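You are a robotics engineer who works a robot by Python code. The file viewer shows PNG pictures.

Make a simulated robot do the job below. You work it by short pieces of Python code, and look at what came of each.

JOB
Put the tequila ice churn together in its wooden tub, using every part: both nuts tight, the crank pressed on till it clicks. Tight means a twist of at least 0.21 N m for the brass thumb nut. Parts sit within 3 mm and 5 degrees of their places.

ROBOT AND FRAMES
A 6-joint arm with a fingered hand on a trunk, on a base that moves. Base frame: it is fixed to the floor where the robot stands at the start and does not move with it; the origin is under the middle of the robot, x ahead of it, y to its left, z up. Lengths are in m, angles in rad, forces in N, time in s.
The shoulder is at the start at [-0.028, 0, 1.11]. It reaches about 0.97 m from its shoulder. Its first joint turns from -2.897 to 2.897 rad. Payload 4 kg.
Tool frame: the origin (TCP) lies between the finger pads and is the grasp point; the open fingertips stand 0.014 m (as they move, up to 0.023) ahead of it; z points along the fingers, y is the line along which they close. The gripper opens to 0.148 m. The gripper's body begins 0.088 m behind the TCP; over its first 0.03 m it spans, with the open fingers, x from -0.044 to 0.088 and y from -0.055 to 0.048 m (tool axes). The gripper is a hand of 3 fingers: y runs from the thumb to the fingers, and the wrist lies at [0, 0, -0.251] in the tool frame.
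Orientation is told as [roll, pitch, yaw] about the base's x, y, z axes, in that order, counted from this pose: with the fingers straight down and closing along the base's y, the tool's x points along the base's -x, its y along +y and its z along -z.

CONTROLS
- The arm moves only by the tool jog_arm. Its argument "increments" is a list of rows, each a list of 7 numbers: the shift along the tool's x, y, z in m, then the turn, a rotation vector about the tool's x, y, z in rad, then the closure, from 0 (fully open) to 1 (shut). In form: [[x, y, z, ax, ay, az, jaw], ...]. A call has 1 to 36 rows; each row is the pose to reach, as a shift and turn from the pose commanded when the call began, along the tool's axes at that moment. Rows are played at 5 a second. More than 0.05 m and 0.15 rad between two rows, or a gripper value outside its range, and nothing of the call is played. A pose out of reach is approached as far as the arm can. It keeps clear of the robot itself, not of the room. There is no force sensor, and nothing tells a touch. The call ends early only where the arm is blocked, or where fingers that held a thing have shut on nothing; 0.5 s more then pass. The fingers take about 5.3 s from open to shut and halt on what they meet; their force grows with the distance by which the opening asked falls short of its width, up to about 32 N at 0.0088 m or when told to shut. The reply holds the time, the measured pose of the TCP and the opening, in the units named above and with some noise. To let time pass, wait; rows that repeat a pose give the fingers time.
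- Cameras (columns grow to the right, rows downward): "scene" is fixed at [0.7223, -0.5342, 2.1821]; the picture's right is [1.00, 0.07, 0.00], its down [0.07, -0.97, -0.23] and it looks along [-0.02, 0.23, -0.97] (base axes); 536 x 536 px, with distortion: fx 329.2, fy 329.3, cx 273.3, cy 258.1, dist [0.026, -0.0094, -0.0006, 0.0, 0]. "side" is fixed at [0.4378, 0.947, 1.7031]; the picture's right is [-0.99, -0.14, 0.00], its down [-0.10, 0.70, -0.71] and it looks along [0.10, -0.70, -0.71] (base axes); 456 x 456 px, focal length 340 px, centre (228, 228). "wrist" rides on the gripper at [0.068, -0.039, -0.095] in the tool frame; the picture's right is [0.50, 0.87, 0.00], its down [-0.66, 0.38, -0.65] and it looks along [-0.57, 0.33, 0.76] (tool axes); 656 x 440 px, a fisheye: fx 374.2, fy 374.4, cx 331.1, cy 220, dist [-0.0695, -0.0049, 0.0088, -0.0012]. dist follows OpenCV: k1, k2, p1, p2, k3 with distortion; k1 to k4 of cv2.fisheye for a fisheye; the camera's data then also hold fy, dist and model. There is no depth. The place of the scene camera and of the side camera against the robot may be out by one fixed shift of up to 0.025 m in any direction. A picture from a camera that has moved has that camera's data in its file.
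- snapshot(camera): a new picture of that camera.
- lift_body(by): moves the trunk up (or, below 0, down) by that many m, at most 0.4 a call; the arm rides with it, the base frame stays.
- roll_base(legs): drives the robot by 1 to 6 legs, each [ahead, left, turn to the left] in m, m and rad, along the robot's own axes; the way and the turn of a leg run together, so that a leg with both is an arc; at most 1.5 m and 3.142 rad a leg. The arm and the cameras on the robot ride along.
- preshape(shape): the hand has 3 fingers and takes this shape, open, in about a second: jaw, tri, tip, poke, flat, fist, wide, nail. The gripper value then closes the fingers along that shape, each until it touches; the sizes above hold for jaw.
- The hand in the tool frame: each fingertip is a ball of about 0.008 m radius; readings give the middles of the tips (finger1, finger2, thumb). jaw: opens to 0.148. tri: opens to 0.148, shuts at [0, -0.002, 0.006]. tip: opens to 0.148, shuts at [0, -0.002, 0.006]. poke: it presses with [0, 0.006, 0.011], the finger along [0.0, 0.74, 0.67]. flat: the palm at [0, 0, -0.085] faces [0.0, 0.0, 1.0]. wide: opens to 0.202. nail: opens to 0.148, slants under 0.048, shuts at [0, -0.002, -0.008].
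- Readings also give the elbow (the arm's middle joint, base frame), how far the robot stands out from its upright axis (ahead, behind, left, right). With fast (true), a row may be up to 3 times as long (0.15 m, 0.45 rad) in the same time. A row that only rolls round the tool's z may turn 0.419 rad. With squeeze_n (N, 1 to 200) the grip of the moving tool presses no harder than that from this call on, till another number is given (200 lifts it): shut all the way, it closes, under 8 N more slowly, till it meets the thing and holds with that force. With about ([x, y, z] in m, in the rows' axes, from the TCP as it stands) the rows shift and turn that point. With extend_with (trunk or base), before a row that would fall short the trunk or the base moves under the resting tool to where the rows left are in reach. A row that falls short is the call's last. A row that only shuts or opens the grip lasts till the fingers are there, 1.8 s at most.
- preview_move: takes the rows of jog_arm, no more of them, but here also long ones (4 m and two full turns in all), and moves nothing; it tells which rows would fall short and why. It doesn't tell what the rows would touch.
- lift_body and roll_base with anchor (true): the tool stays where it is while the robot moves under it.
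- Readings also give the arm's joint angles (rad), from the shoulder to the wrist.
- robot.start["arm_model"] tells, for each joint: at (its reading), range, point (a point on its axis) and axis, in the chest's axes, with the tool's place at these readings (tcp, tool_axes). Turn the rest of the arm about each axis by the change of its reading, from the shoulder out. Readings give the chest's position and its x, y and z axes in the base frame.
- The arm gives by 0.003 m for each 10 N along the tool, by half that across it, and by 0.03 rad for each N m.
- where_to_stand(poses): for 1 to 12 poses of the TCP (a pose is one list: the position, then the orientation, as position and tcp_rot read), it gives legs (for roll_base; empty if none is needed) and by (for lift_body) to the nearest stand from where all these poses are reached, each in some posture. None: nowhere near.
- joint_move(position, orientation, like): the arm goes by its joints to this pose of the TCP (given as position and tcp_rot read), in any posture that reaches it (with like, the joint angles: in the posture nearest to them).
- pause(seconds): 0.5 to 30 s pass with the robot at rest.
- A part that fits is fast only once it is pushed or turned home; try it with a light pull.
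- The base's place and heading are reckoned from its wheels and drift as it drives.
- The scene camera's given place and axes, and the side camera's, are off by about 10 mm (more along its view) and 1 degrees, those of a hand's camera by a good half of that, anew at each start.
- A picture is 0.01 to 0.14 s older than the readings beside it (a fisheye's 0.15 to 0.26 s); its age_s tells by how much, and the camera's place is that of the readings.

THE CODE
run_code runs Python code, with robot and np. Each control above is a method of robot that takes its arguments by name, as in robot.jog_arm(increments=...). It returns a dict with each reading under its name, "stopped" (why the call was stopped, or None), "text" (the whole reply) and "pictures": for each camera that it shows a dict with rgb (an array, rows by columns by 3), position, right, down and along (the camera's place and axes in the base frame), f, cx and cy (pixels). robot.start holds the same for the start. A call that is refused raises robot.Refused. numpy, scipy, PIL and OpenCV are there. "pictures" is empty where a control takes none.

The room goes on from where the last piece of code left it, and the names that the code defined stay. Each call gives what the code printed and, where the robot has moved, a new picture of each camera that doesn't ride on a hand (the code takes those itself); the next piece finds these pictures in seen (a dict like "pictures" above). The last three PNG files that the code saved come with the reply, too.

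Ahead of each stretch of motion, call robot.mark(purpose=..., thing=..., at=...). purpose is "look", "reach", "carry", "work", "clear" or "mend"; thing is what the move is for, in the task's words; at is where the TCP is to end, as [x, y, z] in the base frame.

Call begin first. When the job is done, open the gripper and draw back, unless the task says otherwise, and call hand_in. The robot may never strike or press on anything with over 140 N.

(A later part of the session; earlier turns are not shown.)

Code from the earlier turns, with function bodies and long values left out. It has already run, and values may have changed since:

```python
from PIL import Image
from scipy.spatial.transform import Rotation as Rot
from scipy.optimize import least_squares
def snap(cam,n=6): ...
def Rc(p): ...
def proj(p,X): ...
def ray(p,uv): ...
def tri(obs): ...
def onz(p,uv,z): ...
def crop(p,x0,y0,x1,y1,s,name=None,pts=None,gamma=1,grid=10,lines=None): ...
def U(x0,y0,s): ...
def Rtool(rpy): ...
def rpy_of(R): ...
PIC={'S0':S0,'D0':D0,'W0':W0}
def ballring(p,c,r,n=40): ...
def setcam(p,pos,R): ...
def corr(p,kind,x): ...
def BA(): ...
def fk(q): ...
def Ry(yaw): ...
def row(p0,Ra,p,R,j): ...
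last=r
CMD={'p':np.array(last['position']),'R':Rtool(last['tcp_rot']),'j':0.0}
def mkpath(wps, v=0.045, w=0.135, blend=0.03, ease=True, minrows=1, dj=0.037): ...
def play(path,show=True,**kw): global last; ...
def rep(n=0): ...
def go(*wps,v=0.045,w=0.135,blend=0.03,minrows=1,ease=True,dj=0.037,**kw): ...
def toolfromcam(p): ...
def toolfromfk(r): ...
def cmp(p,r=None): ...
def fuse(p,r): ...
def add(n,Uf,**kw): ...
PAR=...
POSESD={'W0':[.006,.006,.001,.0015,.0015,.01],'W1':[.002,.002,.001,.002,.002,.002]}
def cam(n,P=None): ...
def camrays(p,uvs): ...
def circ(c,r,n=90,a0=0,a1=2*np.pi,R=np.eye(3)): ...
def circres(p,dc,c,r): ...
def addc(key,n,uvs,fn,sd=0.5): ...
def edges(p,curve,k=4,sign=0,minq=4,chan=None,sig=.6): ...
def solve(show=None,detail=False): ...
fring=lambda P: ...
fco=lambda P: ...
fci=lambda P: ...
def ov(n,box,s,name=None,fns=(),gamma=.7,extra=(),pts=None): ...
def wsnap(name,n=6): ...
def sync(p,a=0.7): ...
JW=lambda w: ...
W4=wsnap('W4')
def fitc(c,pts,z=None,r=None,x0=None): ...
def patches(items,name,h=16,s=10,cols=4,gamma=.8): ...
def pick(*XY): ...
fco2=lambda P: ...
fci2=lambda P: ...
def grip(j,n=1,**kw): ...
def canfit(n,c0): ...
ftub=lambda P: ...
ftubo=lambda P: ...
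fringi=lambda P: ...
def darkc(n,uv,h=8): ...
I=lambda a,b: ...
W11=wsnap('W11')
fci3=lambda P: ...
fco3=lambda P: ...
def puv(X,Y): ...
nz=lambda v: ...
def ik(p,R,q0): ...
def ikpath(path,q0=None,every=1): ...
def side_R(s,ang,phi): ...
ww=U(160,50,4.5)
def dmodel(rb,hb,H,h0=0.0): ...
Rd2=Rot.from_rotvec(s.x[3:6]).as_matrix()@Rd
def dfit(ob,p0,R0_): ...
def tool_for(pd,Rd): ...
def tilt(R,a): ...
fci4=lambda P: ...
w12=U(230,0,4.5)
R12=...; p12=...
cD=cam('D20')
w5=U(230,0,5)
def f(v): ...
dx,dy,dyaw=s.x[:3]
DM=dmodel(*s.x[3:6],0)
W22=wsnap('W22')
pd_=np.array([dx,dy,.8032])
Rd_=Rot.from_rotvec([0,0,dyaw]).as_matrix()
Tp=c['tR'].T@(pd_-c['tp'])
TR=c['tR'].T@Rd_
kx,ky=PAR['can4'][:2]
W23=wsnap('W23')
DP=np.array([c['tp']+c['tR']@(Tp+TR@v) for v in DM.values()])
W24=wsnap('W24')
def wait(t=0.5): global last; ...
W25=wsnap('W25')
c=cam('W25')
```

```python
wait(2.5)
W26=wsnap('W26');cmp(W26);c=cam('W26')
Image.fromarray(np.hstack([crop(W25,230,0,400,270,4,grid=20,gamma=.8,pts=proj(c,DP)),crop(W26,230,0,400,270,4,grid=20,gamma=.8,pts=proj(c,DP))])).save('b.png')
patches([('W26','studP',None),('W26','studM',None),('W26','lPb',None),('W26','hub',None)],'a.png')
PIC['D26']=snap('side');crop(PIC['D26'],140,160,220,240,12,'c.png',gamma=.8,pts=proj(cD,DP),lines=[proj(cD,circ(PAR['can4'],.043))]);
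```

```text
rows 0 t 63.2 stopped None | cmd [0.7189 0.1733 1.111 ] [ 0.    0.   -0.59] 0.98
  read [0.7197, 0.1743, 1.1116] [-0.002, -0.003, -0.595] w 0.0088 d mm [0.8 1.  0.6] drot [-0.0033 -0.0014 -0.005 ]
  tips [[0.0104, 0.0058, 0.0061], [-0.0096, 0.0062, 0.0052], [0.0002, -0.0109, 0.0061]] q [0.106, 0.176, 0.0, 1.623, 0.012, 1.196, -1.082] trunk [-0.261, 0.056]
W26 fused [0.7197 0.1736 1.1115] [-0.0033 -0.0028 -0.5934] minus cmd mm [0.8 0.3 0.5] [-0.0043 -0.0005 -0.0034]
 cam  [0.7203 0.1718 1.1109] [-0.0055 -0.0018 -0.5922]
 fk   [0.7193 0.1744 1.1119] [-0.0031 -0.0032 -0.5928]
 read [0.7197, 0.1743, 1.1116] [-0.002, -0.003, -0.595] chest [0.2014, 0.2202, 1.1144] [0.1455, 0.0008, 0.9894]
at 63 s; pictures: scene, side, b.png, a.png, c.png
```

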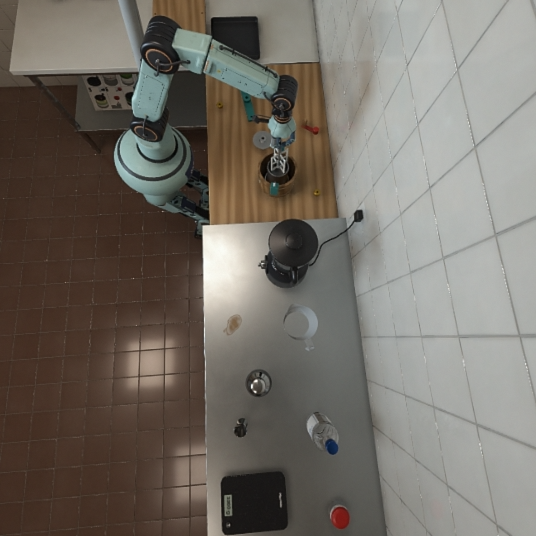

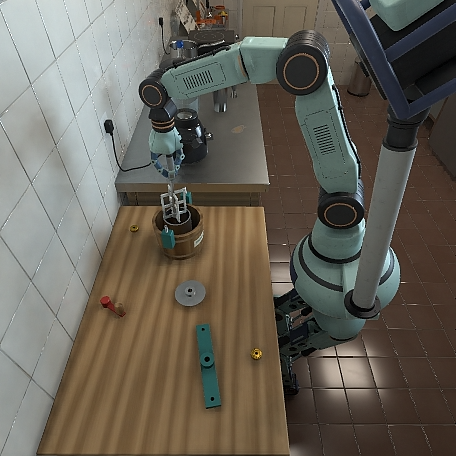

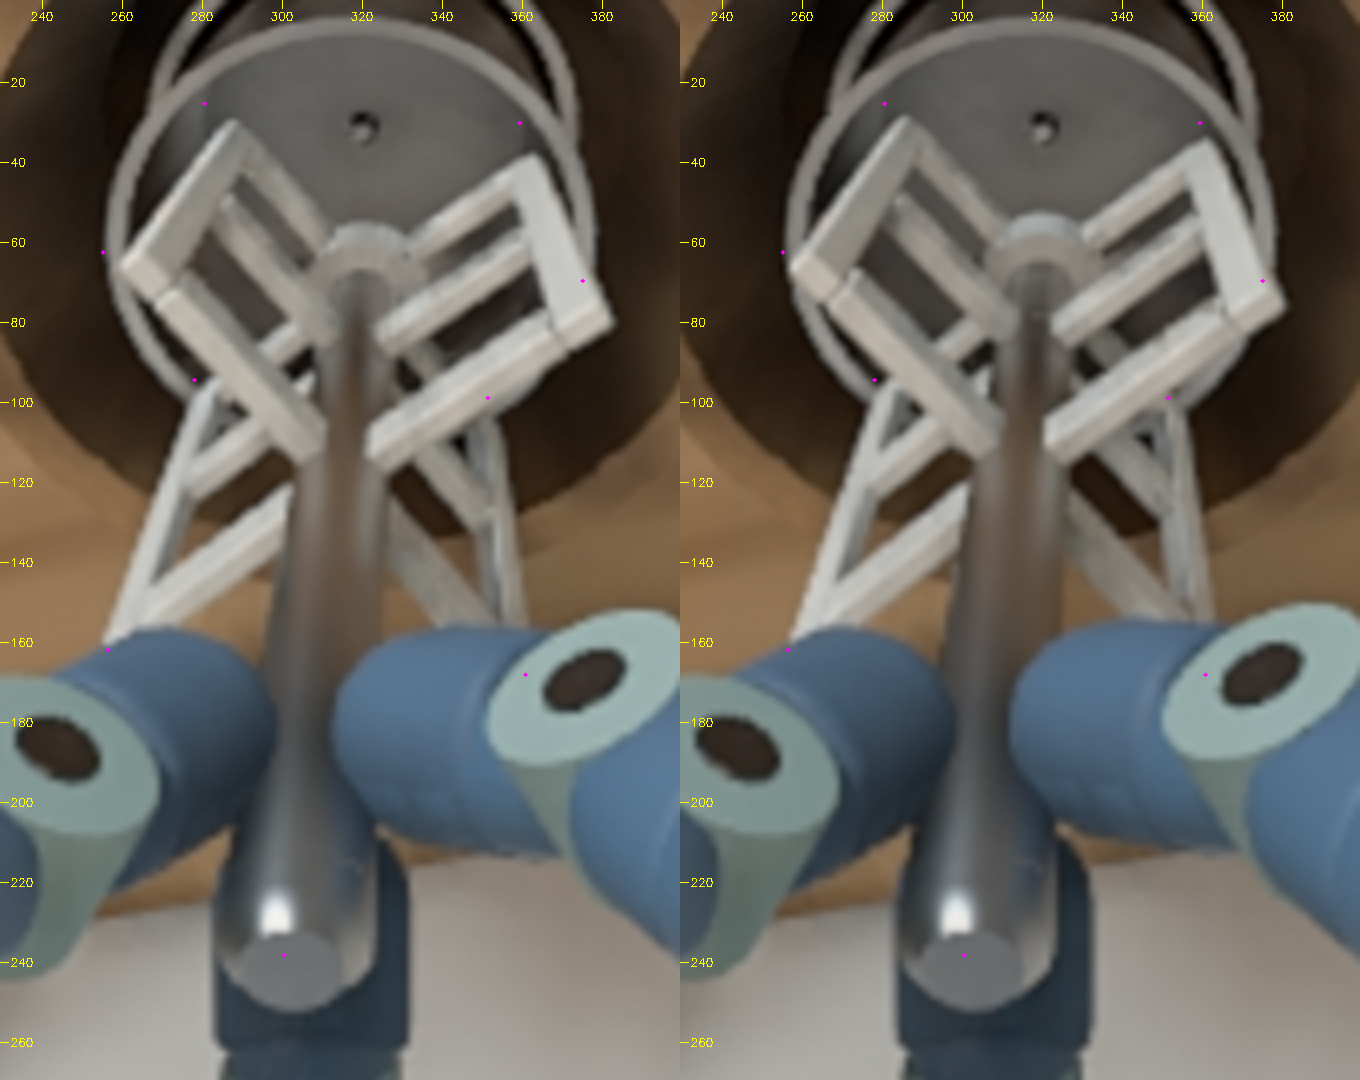

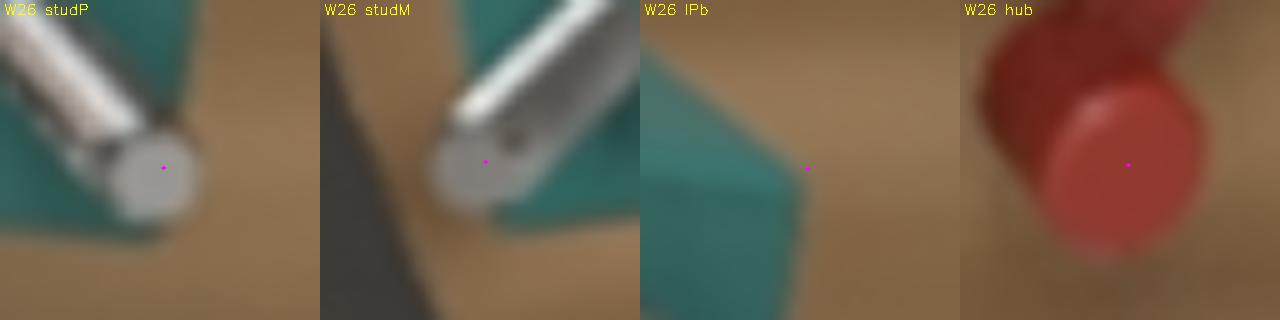

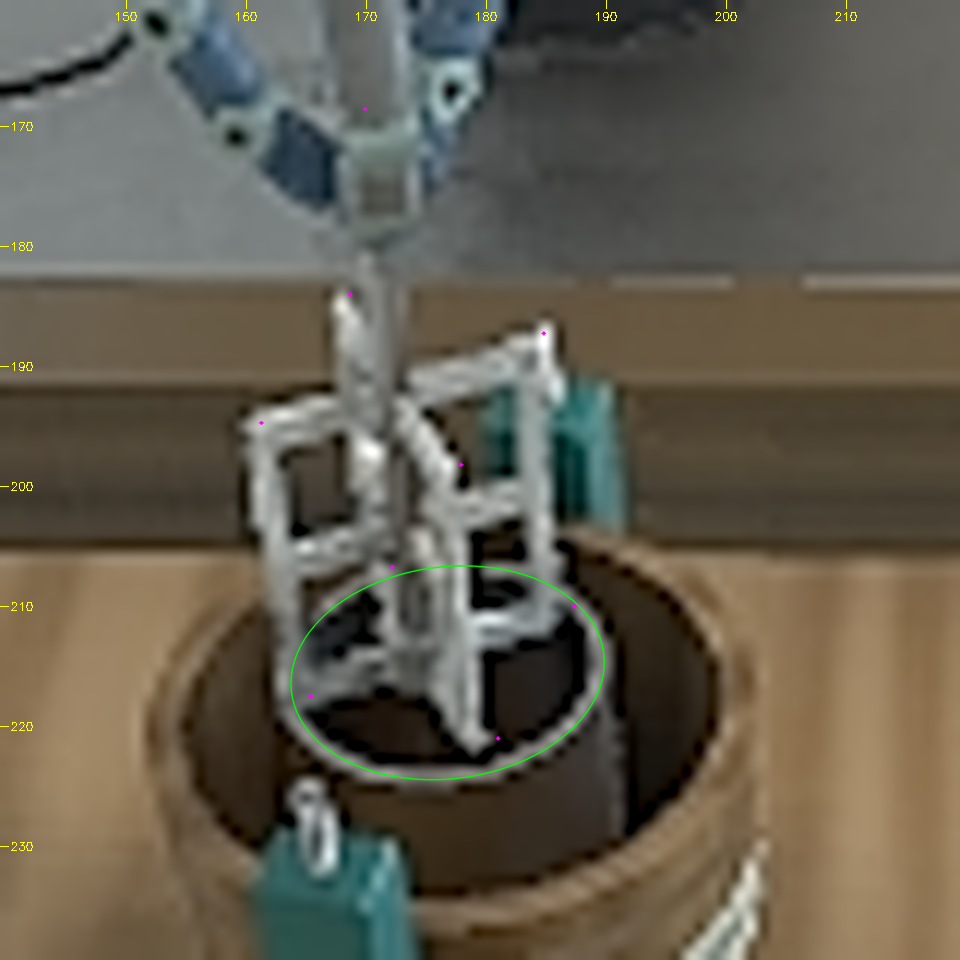

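```python
pick((153,177),(475,169),(806,177),(1125,166))
c=cam('W26');e=edges(c,proj(c,circ(PAR['can4'],.0412,90)),2.5,sign=1)
m=(e[:,1]<28)|((e[:,0]<270)&(e[:,1]<53))|((e[:,0]>366)&(e[:,1]<50));addc('cani','W26',e[m],fci4,.6)
fco4=lambda P:(P['can4'],P['canr'][0])
e=edges(c,proj(c,circ(PAR['can4'],.0448,90)),2.5,sign=-1);m=((e[:,0]<275)&(e[:,1]>32)&(e[:,1]<95))|((e[:,0]>370)&(e[:,1]>38)&(e[:,1]<62))|(e[:,1]<14);addc('cano','W26',e[m],fco4,.6)
for n in ['W10','W12','W2','W3','W8']: POSESD[n]=[.0012,.0012,.0015,.002,.002,.002]
solve(['wt','wr','tub','can4','canr','studP','studM','eW26','eW12','eW10'])
w4=U(230,0,4);w45=U(220,0,4.5)
V={'W21':{k:w5(*a) for k,a in dict(b1t=(204,217),b2t=(196,623),b3t=(626,652),b4t=(683,247),b1f=(296,96),b4f=(617,122),tip=(404,792)).items()},
'W22':{k:w45(*a) for k,a in dict(b1t=(184,270),b2t=(151,716),b4t=(725,341),b1f=(294,106),b4f=(637,154),tip=(378,1098)).items()},
'W12':{k:w12(*a) for k,a in dict(tip=(338,1074),b1t=(588,252),b1f=(533,101),b2t=(64,357),b2f=(193,168)).items()},
'W26':{k:w4(a[0]-680,a[1]) for k,a in dict(b1t=(796,261),b4t=(1280,297),b1f=(901,118),b4f=(1211,141),tip=(972,971)).items()},
'W16':{k:ww(*a) for k,a in dict(tip=(868,92),b4t=(530,402),b3t=(752,722),b3f=(468,1015),b2t=(433,872),b2f=(219,1150),b1f=(48,866)).items()}}
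Rz=lambda a:Rot.from_rotvec([0,0,a]).as_matrix()
c=cam('W26')
init={'W21':(pd_,Rd_),'W22':(pd_,Rd_),'W12':(p12,R12),'W26':(c['tp']+c['tR']@Tp,c['tR']@TR),'W16':(np.array([.3317,.1868,.8124]),Rd2)}
CV={n:cam(n) for n in V}
def f(v):
    m=dmodel(v[0],v[1],.1808,v[2]);r=[]
    for i,n in enumerate(V):
        x=v[3+6*i:9+6*i];p=init[n][0]+x[:3];R=Rot.from_rotvec(x[3:]).as_matrix()@init[n][1]
        for k,uv in V[n].items(): r+=list(proj(CV[n],p+R@m[k])[0]-uv)
        if n in('W21','W22'): r+=[x[2]/.0004,x[3]/.0005,x[4]/.0005]
        if n in('W12','W26','W22'):
            q=CV[n]['tR'].T@(p+R@[0,0,.16]-CV[n]['tp']);r+=list(q[:2]/.0007)
    return np.array(r)
s=least_squares(f,np.r_[.0385,.0965,0,np.zeros(30)],x_scale='jac');print(s.x[:3],np.sqrt(np.mean(s.fun**2)))
DM=dmodel(s.x[0],s.x[1],.1808,s.x[2])
for i,n in enumerate(V):
    x=s.x[3+6*i:9+6*i];p=init[n][0]+x[:3];R=Rot.from_rotvec(x[3:]).as_matrix()@init[n][1];print(n,p,R[:,2],CV[n]['tR'].T@(p-CV[n]['tp']))
    if n=='W26': pd_26,Rd_26=p,R
print('offset mm',(pd_26-PAR['can4'])*1e3)
```

```text
cost 111.93357401029233 975
wt [0.0027 0.0077 0.0001] +- [0.3 0.3 0.5]
wr [ 0.0032 -0.0058  0.0054] +- [0.9 1.  1.3]
tub [0.7184 0.1732 0.9228 0.0747] +- [0.5 0.3 0.6 0.2]
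can4 [0.7193 0.1733 0.938 ] +- [0.5 0.3 0.5]
canr [0.0449 0.0413] +- [0.1 0.1]
studP [0.7246 0.2681 0.984 ] +- [0.5 0.4 0.5]
studM [0.7123 0.0785 0.9838] +- [0.5 0.4 0.5]
eW26 [-0.0002  0.0005 -0.0006  0.0005 -0.      0.0001] +- [0.3 0.3 0.4 1.1 1.1 1. ]
eW12 [ 0.0006 -0.0002  0.0019 -0.0012  0.0006  0.0017] +- [0.4 0.4 0.6 1.7 1.8 1.5]
eW10 [ 0.0011 -0.0002 -0.0002 -0.0036 -0.0013  0.0013] +- [0.6 0.5 0.5 1.5 1.4 1.2]
  big ('knob', 'W12') [-1.  -2.9]
  big ('tubi', 'W3') [ 0.3 -0.1 -1.3 -1.   0.4  2.2  4.7]
[ 0.039   0.0954 -0.0034] 0.6641091643997167
W21 [0.5426 0.1645 0.8031] [0.0001 0.0002 1.    ] [-0.0021  0.0015  0.217 ]
W22 [0.5433 0.165  0.8036] [ 0.0001 -0.      1.    ] [-0.0001  0.001   0.1656]
W12 [0.7211 0.1739 0.9541] [-0.008  -0.0017  1.    ] [-0.0008  0.0009  0.1668]
W26 [0.723  0.1757 0.9463] [-0.0206 -0.005   0.9998] [-0.0015  0.0037  0.1646]
W16 [0.3316 0.1871 0.8108] [ 0.9607 -0.1156  0.2525] [-0.1424 -0.0037  0.0923]
offset mm [3.6748 2.4351 8.3471]
at 63 s; pictures: none, as the robot has not moved
```

```python
c=cam('W26');Tp=c['tR'].T@(pd_26-c['tp']);TR=c['tR'].T@Rd_26
dR=Rot.from_rotvec(np.cross(Rd_26[:,2],[0,0,1])).as_matrix()
newfoot=c['tp']+dR@(pd_26+[.0003,0,0]-c['tp']);dp=np.r_[(PAR['can4']-newfoot)[:2],-0.001];print(dp)
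path=mkpath([(CMD['p']+dp,dR@CMD['R'],None)],minrows=3);path+=[path[-1]]
play(path)
W27=wsnap('W27');cmp(W27)
def relcam(n,extra=None):
    # re-register one wrist picture against the rim of the can
    c=cam(n);e=edges(c,proj(c,circ(PAR['can4'],.0413,90)),2.5,sign=1);return c,e
c=cam('W27');DP=np.array([c['tp']+c['tR']@(Tp+TR@v) for v in DM.values()])
Image.fromarray(np.hstack([crop(W26,230,0,400,270,4,grid=20,gamma=.8,pts=proj(c,DP)),crop(W27,230,0,400,270,4,grid=20,gamma=.8,pts=proj(c,DP))])).save('b.png')
patches([('W27','studP',None),('W27','studM',None),('W27','lPb',None),('W27','hub',None)],'a.png')
PIC['D27']=snap('side');crop(PIC['D27'],140,160,220,240,12,'c.png',gamma=.8,pts=proj(cD,DP),lines=[proj(cD,circ(PAR['can4'],.043))]);
print((c['tp']+c['tR']@Tp-PAR['can4'])*1e3)
```

```text
[-0.0006 -0.0016 -0.001 ]
rows 4 t 64.2 stopped None | cmd [0.7183 0.1717 1.11  ] [-0.0156  0.0143 -0.5901] 0.98
  read [0.719, 0.1713, 1.1099] [-0.013, 0.011, -0.593] w 0.0088 d mm [ 0.7 -0.4 -0.1] drot [ 0.0003 -0.0042 -0.0029]
  tips [[0.0098, 0.0061, 0.0042], [-0.0096, 0.0062, 0.0052], [0.0002, -0.0109, 0.0061]] q [0.108, 0.187, 0.0, 1.613, 0.01, 1.213, -1.084] trunk [-0.261, 0.056]
W27 fused [0.7189 0.1719 1.1098] [-0.0134  0.0112 -0.5922] minus cmd mm [ 0.6  0.2 -0.2] [ 0.0001 -0.0039 -0.0021]
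 cam  [0.7195 0.1711 1.1095] [-0.0141  0.0107 -0.5909]
 fk   [0.7183 0.1731 1.11  ] [-0.0133  0.0116 -0.5922]
 read [0.719, 0.1713, 1.1099] [-0.013, 0.011, -0.593] chest [0.2014, 0.2202, 1.1144] [0.1454, 0.0008, 0.9894]
[0.1938 0.0811 7.1839]
at 64 s; pictures: scene, side, b.png, a.png, c.png
```

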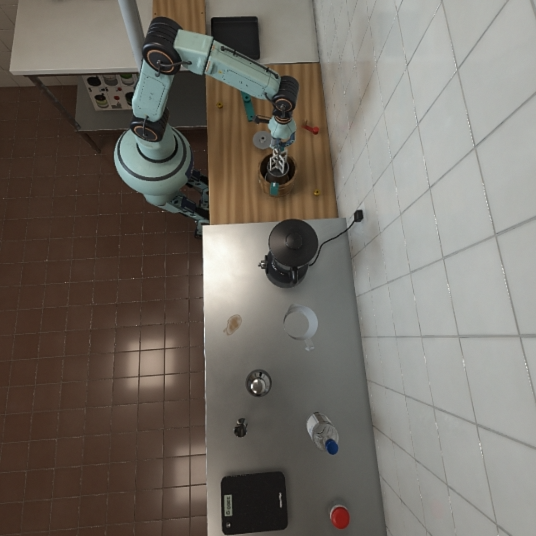

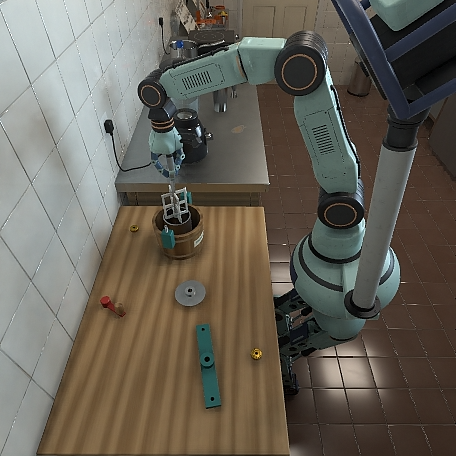

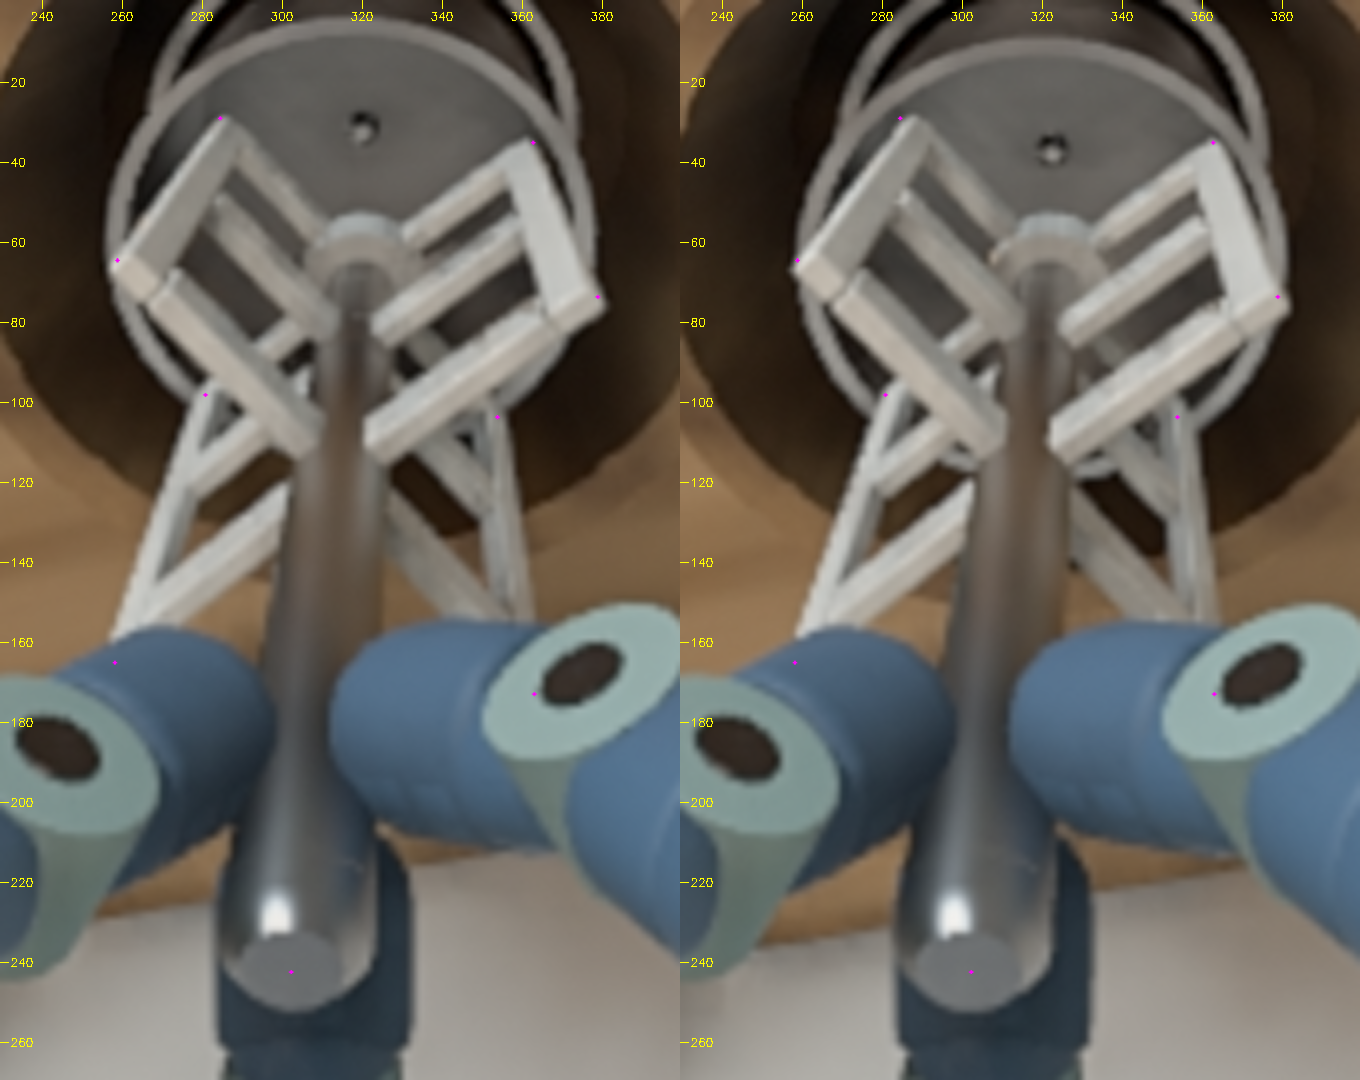

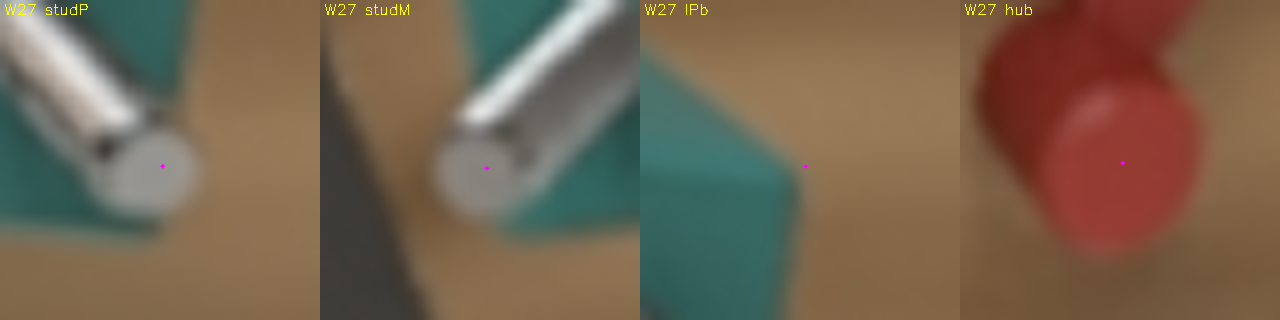

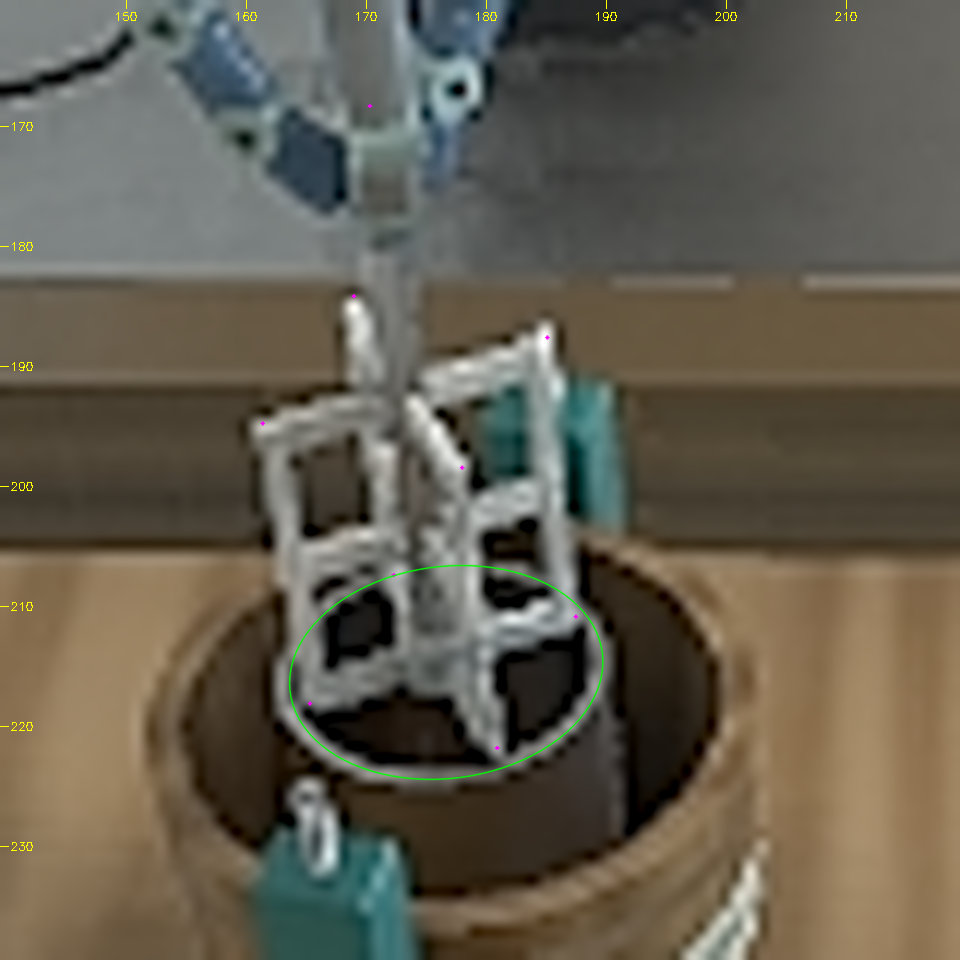

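```python
p0=CMD['p']+[-0.0001,-0.0019,0]
path=mkpath([(p0+[0,0,-.001],None,None)],minrows=2)
path+=[(p0+[0,0,-z],CMD['R'],CMD['j']) for z in (.003,.006,.009,.011,.011)]
play(path)
W28=wsnap('W28');c=cam('W28');DP=np.array([c['tp']+c['tR']@(Tp+TR@v) for v in DM.values()])
Image.fromarray(np.hstack([crop(W27,230,0,400,270,4,grid=20,gamma=.8,pts=proj(c,DP)),crop(W28,230,0,400,270,4,grid=20,gamma=.8,pts=proj(c,DP))])).save('b.png')
```

```text
rows 7 t 65.9 stopped None | cmd [0.7182 0.1698 1.099 ] [-0.0156  0.0143 -0.5901] 0.98
  read [0.7182, 0.1694, 1.0998] [-0.013, 0.011, -0.593] w 0.0088 d mm [ 0.  -0.4  0.8] drot [ 0.0003 -0.0042 -0.0029]
  tips [[0.0098, 0.0061, 0.0042], [-0.0099, 0.0059, 0.0051], [0.0002, -0.0109, 0.0061]] q [0.112, 0.195, 0.0, 1.634, 0.01, 1.185, -1.087] trunk [-0.261, 0.056]
W28 fused [0.7184 0.1701 1.0989] [-0.014   0.0121 -0.5927] minus cmd mm [ 0.2  0.3 -0.1] [ 0.0001 -0.0028 -0.0026]
at 66 s; pictures: scene, side, b.png
```

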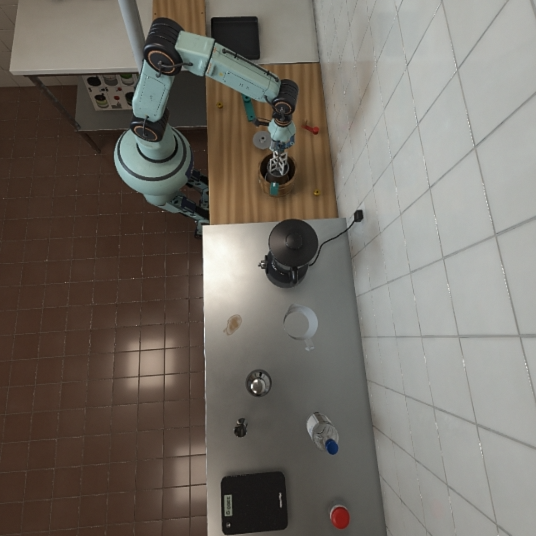

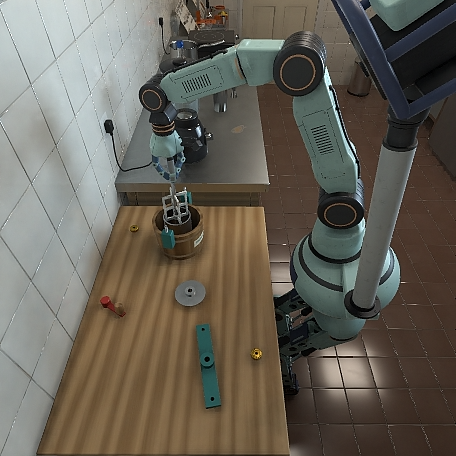

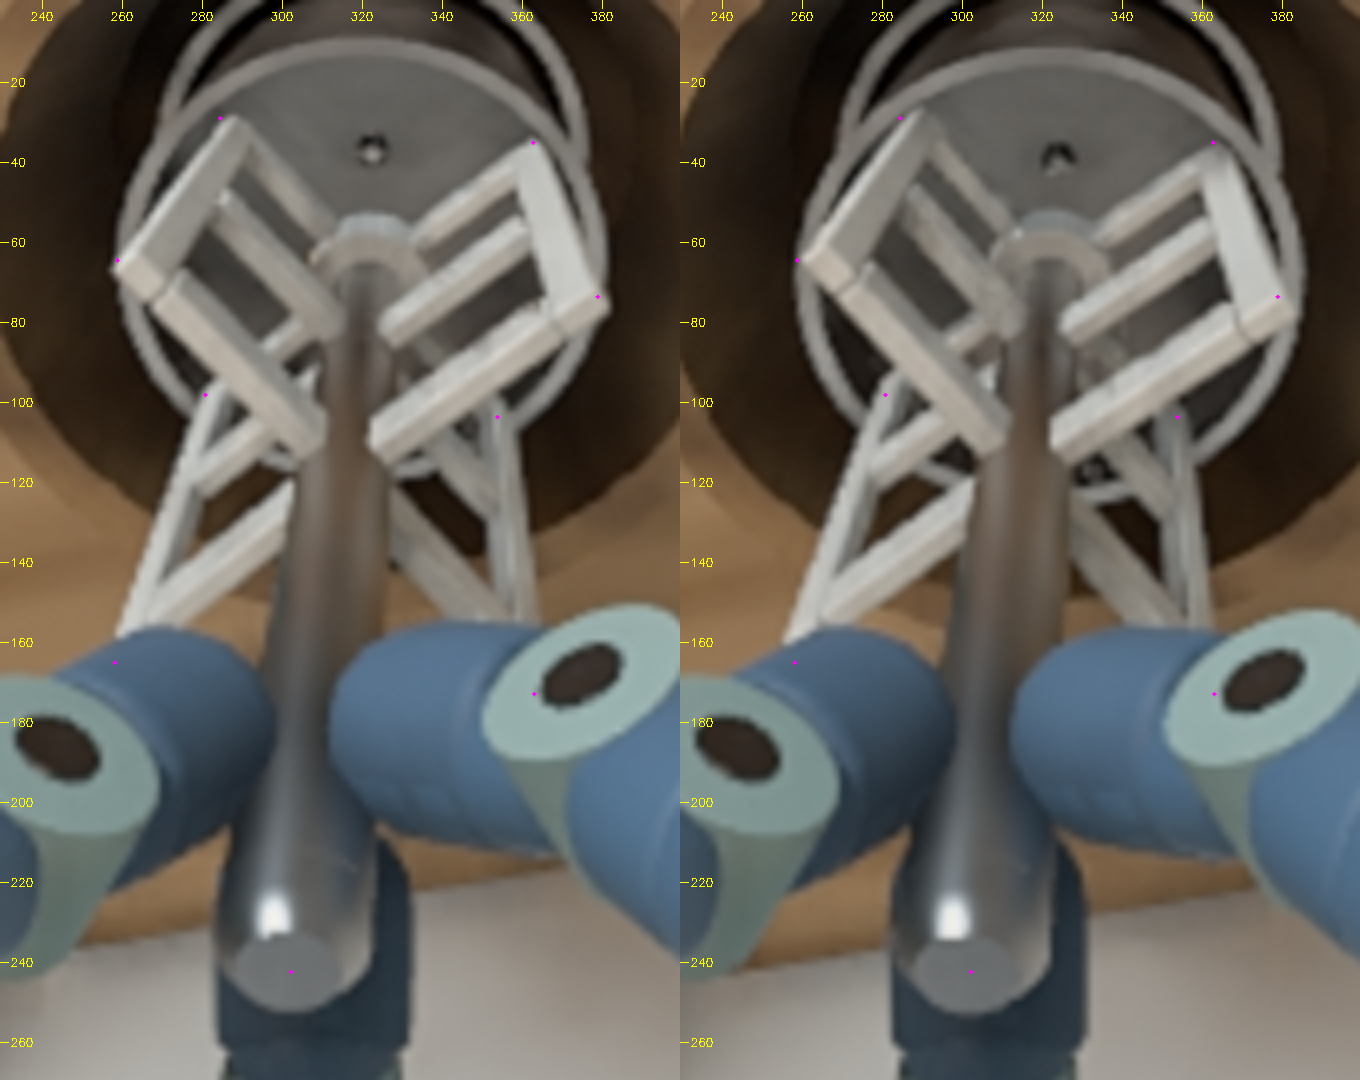

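```python
path=mkpath([([.7187,.1715,1.06],None,None),([.7188,.1718,1.005],None,None)],v=.014)
path+=[(np.array([.7188,.1718,z]),CMD['R'],CMD['j']) for z in (1.0,.996,.992,.989,.9865,.9865)]
play(path)
W29=wsnap('W29');c=cam('W29');DP=np.array([c['tp']+c['tR']@(Tp+TR@v) for v in DM.values()])
Image.fromarray(np.hstack([crop(W28,230,0,400,270,4,grid=20,gamma=.8,pts=proj(c,DP)),crop(W29,230,0,400,270,4,grid=20,gamma=.6,pts=proj(c,DP))])).save('b.png')
crop(W29,0,0,656,440,2,'a.png',grid=50,gamma=.8);
```

```text
rows 14 t 68.8 stopped None | cmd [0.7188 0.1718 0.9865] [-0.0156  0.0143 -0.5901] 0.98
  read [0.7185, 0.1743, 0.9876] [-0.011, 0.01, -0.595] w 0.0099 d mm [-0.3  2.5  1.1] drot [ 0.0014 -0.0062 -0.0049]
  tips [[0.0098, 0.0061, 0.0042], [-0.0099, 0.0059, 0.0051], [-0.0002, -0.0102, 0.0052]] q [0.105, 0.321, 0.0, 1.791, 0.012, 0.902, -1.084] trunk [-0.261, 0.056]
W29 fused [0.7184 0.1728 0.9871] [-0.0128  0.0116 -0.5935] minus cmd mm [-0.4  1.   0.6] [ 0.0008 -0.0039 -0.0034]
at 69 s; pictures: scene, side, b.png, a.png
```

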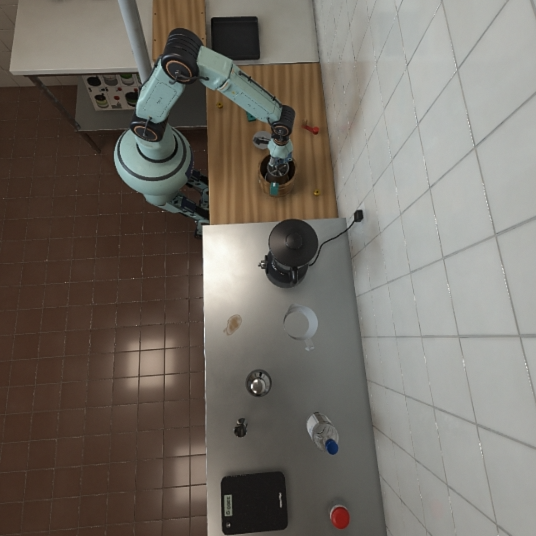

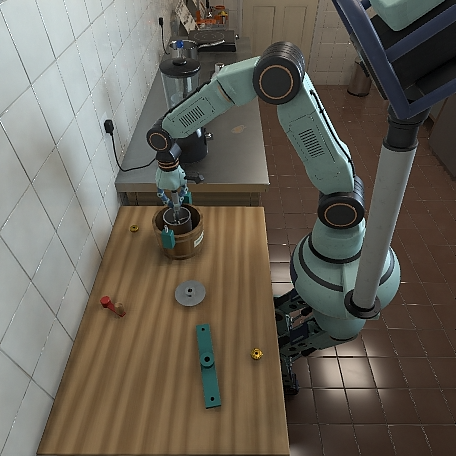

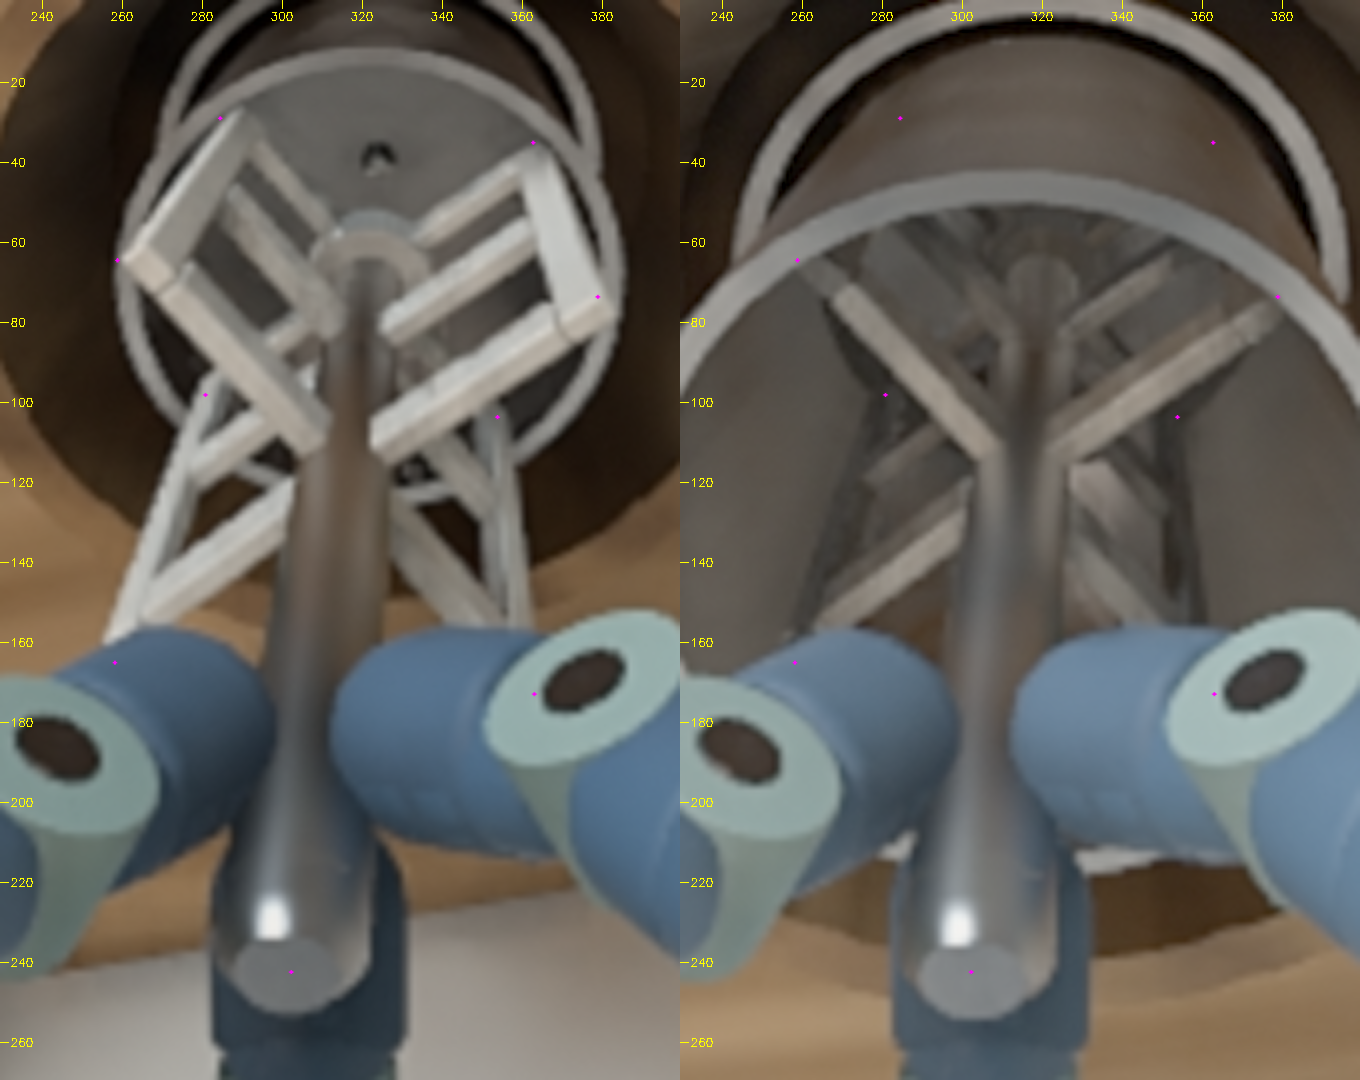

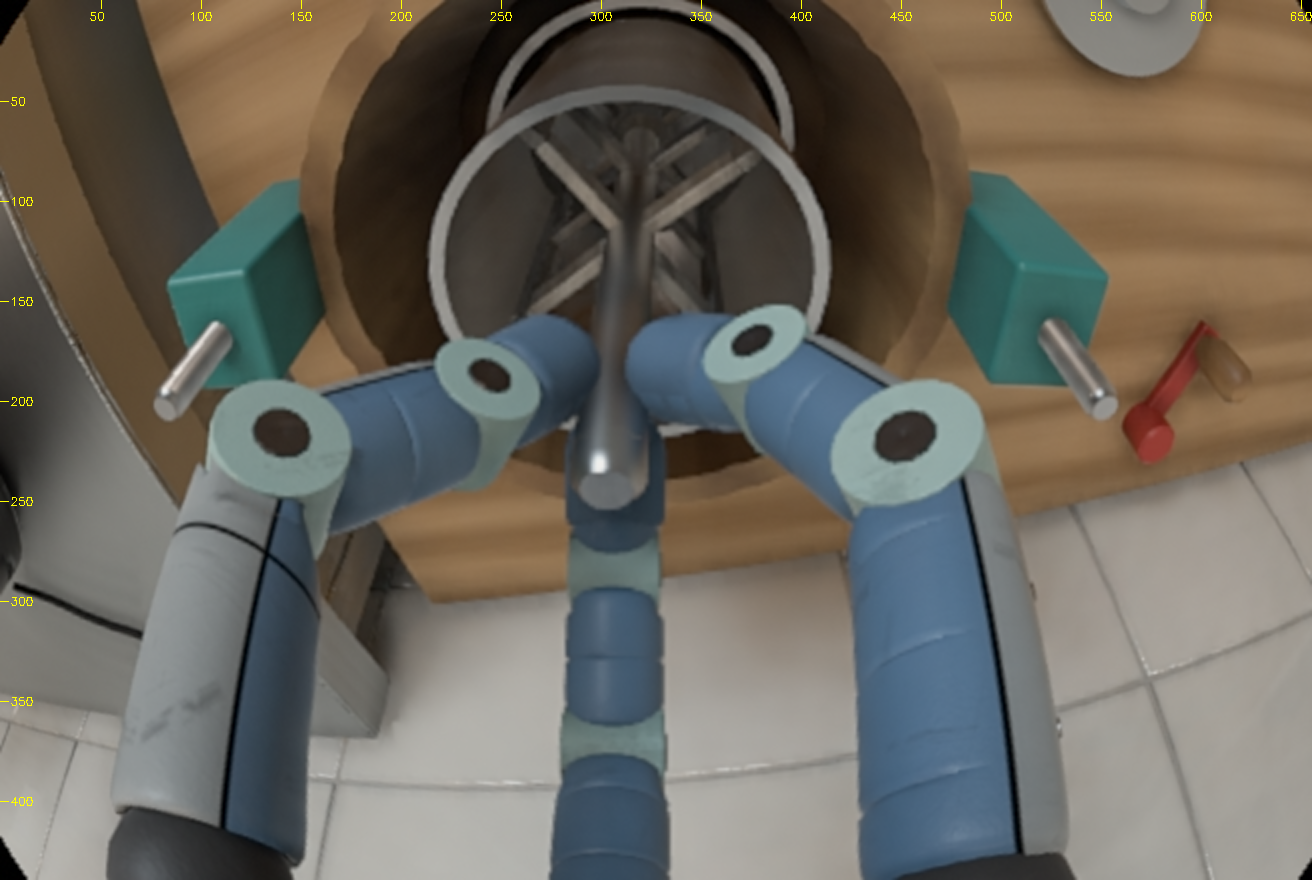

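```python
robot.mark(purpose='clear',thing='dasher',at=[0.719,0.173,1.04])
grip(JW(.03))
W30=wsnap('W30')
PAR['lidd']=np.array([.809,.045,.015,.007]);PAR['brd']=np.array([.017,.007,.005]);PAR['nutd']=np.array([.0145]);PAR['hubd']=np.array([.012])
flid=lambda P:(np.r_[P['lid'][:2],P['lidd'][0]],P['lidd'][1]);flb=lambda P:(P['lid'],P['lidd'][2]);flh=lambda P:(P['lid'],P['lidd'][3])
for n in ['W1','W2','W0','W20']:
    c=cam(n);e=edges(c,proj(c,circ(*flid(PAR),24)),4,sign=1,chan=[1,0,-1])
    if n=='W20': e=e[e[:,0]<308]
    addc('lidd',n,e,flid,.7)
for n in ['W1','W2']:
    c=cam(n);addc('lidh',n,edges(c,proj(c,circ(*flh(PAR),12)),2,sign=1),flh,.7);addc('lidb',n,edges(c,proj(c,circ(*flb(PAR),14)),2.5,sign=-1,minq=2),flb,.7)
c=cam('W1')
fbb=lambda P:(P['brC'],P['brd'][0]);fbh=lambda P:(P['brC'],P['brd'][1]);fbm=lambda P:(P['brM'],P['brd'][2])
addc('brb','W1',edges(c,proj(c,circ(*fbb(PAR),14)),2.5,sign=-1,chan=[0,1,0],minq=2),fbb,.7);addc('brh','W1',edges(c,proj(c,circ(*fbh(PAR),12)),2,sign=1),fbh,.7);addc('brm','W1',edges(c,proj(c,circ(*fbm(PAR),12)),2,sign=1),fbm,.7)
fna=lambda P:(P['nutA'],P['nutd'][0])
solve(['lid','lidd','brC','brM','brP','brd','nutA'])
c=cam('W20');l=PAR['lid']
ov('W20',(160,0,330,160),7,'a.png',[flb,flh],extra=[circ(np.r_[l[:2],PAR['lidd'][0]],PAR['lidd'][2])])
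a=ov('W11',(520,60,580,120),10,None,[fna],extra=[circ(np.r_[PAR['nutA'][:2],.8025],.0145)]);b=ov('W19',(40,50,100,110),10,None,[fna],extra=[circ(np.r_[PAR['nutA'][:2],.8025],.0145)])
Image.fromarray(np.vstack([np.hstack([a,b]),np.hstack([crop(W11,520,60,580,120,10),crop(W4,596,200,656,260,10)])])).save('b.png')
crop(W30,0,0,656,440,2,'c.png',grid=50,gamma=.8);
```

```text
rows 1 t 69.8 stopped None | cmd [0.7188 0.1718 0.9865] [-0.0156  0.0143 -0.5901] 0.797
  read [0.7179, 0.1723, 0.986] [-0.014, 0.013, -0.593] w 0.0303 d mm [-0.9  0.5 -0.5] drot [ 0.0006 -0.002  -0.0029]
  tips [[0.0197, 0.0118, 0.0061], [-0.019, 0.011, 0.0064], [0.0, -0.0231, 0.006]] q [0.105, 0.323, 0.0, 1.791, 0.01, 0.901, -1.084] trunk [-0.261, 0.056]
W30 fused [0.7182 0.172  0.9859] [-0.0145  0.013  -0.5922] minus cmd mm [-0.6  0.2 -0.6] [ 0.0002 -0.0017 -0.0021]
cost 122.62937977960907 1148
lid [0.6363 0.3783 0.8209] +- [0.5 0.5 0.6]
lidd [0.809  0.0485 0.016  0.0067] +- [0.7 0.1 0.2 0.2]
brC [0.5405 0.5857 0.8262] +- [0.6 0.8 0.8]
brM [0.5706 0.4956 0.81  ] +- [0.6 0.7 0.8]
brP [0.5102 0.6757 0.81  ] +- [0.7 1.  0.8]
brd [0.019  0.0071 0.0041] +- [0.2 0.2 0.2]
nutA [0.4129 0.5444 0.8142] +- [0.6 0.9 0.9]
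  big ('knob', 'W12') [-1. -3.]
  big ('tubi', 'W3') [ 0.3 -0.1 -1.3 -1.   0.4  2.2  4.7]
at 70 s; pictures: scene, side, a.png, b.png, c.png
```

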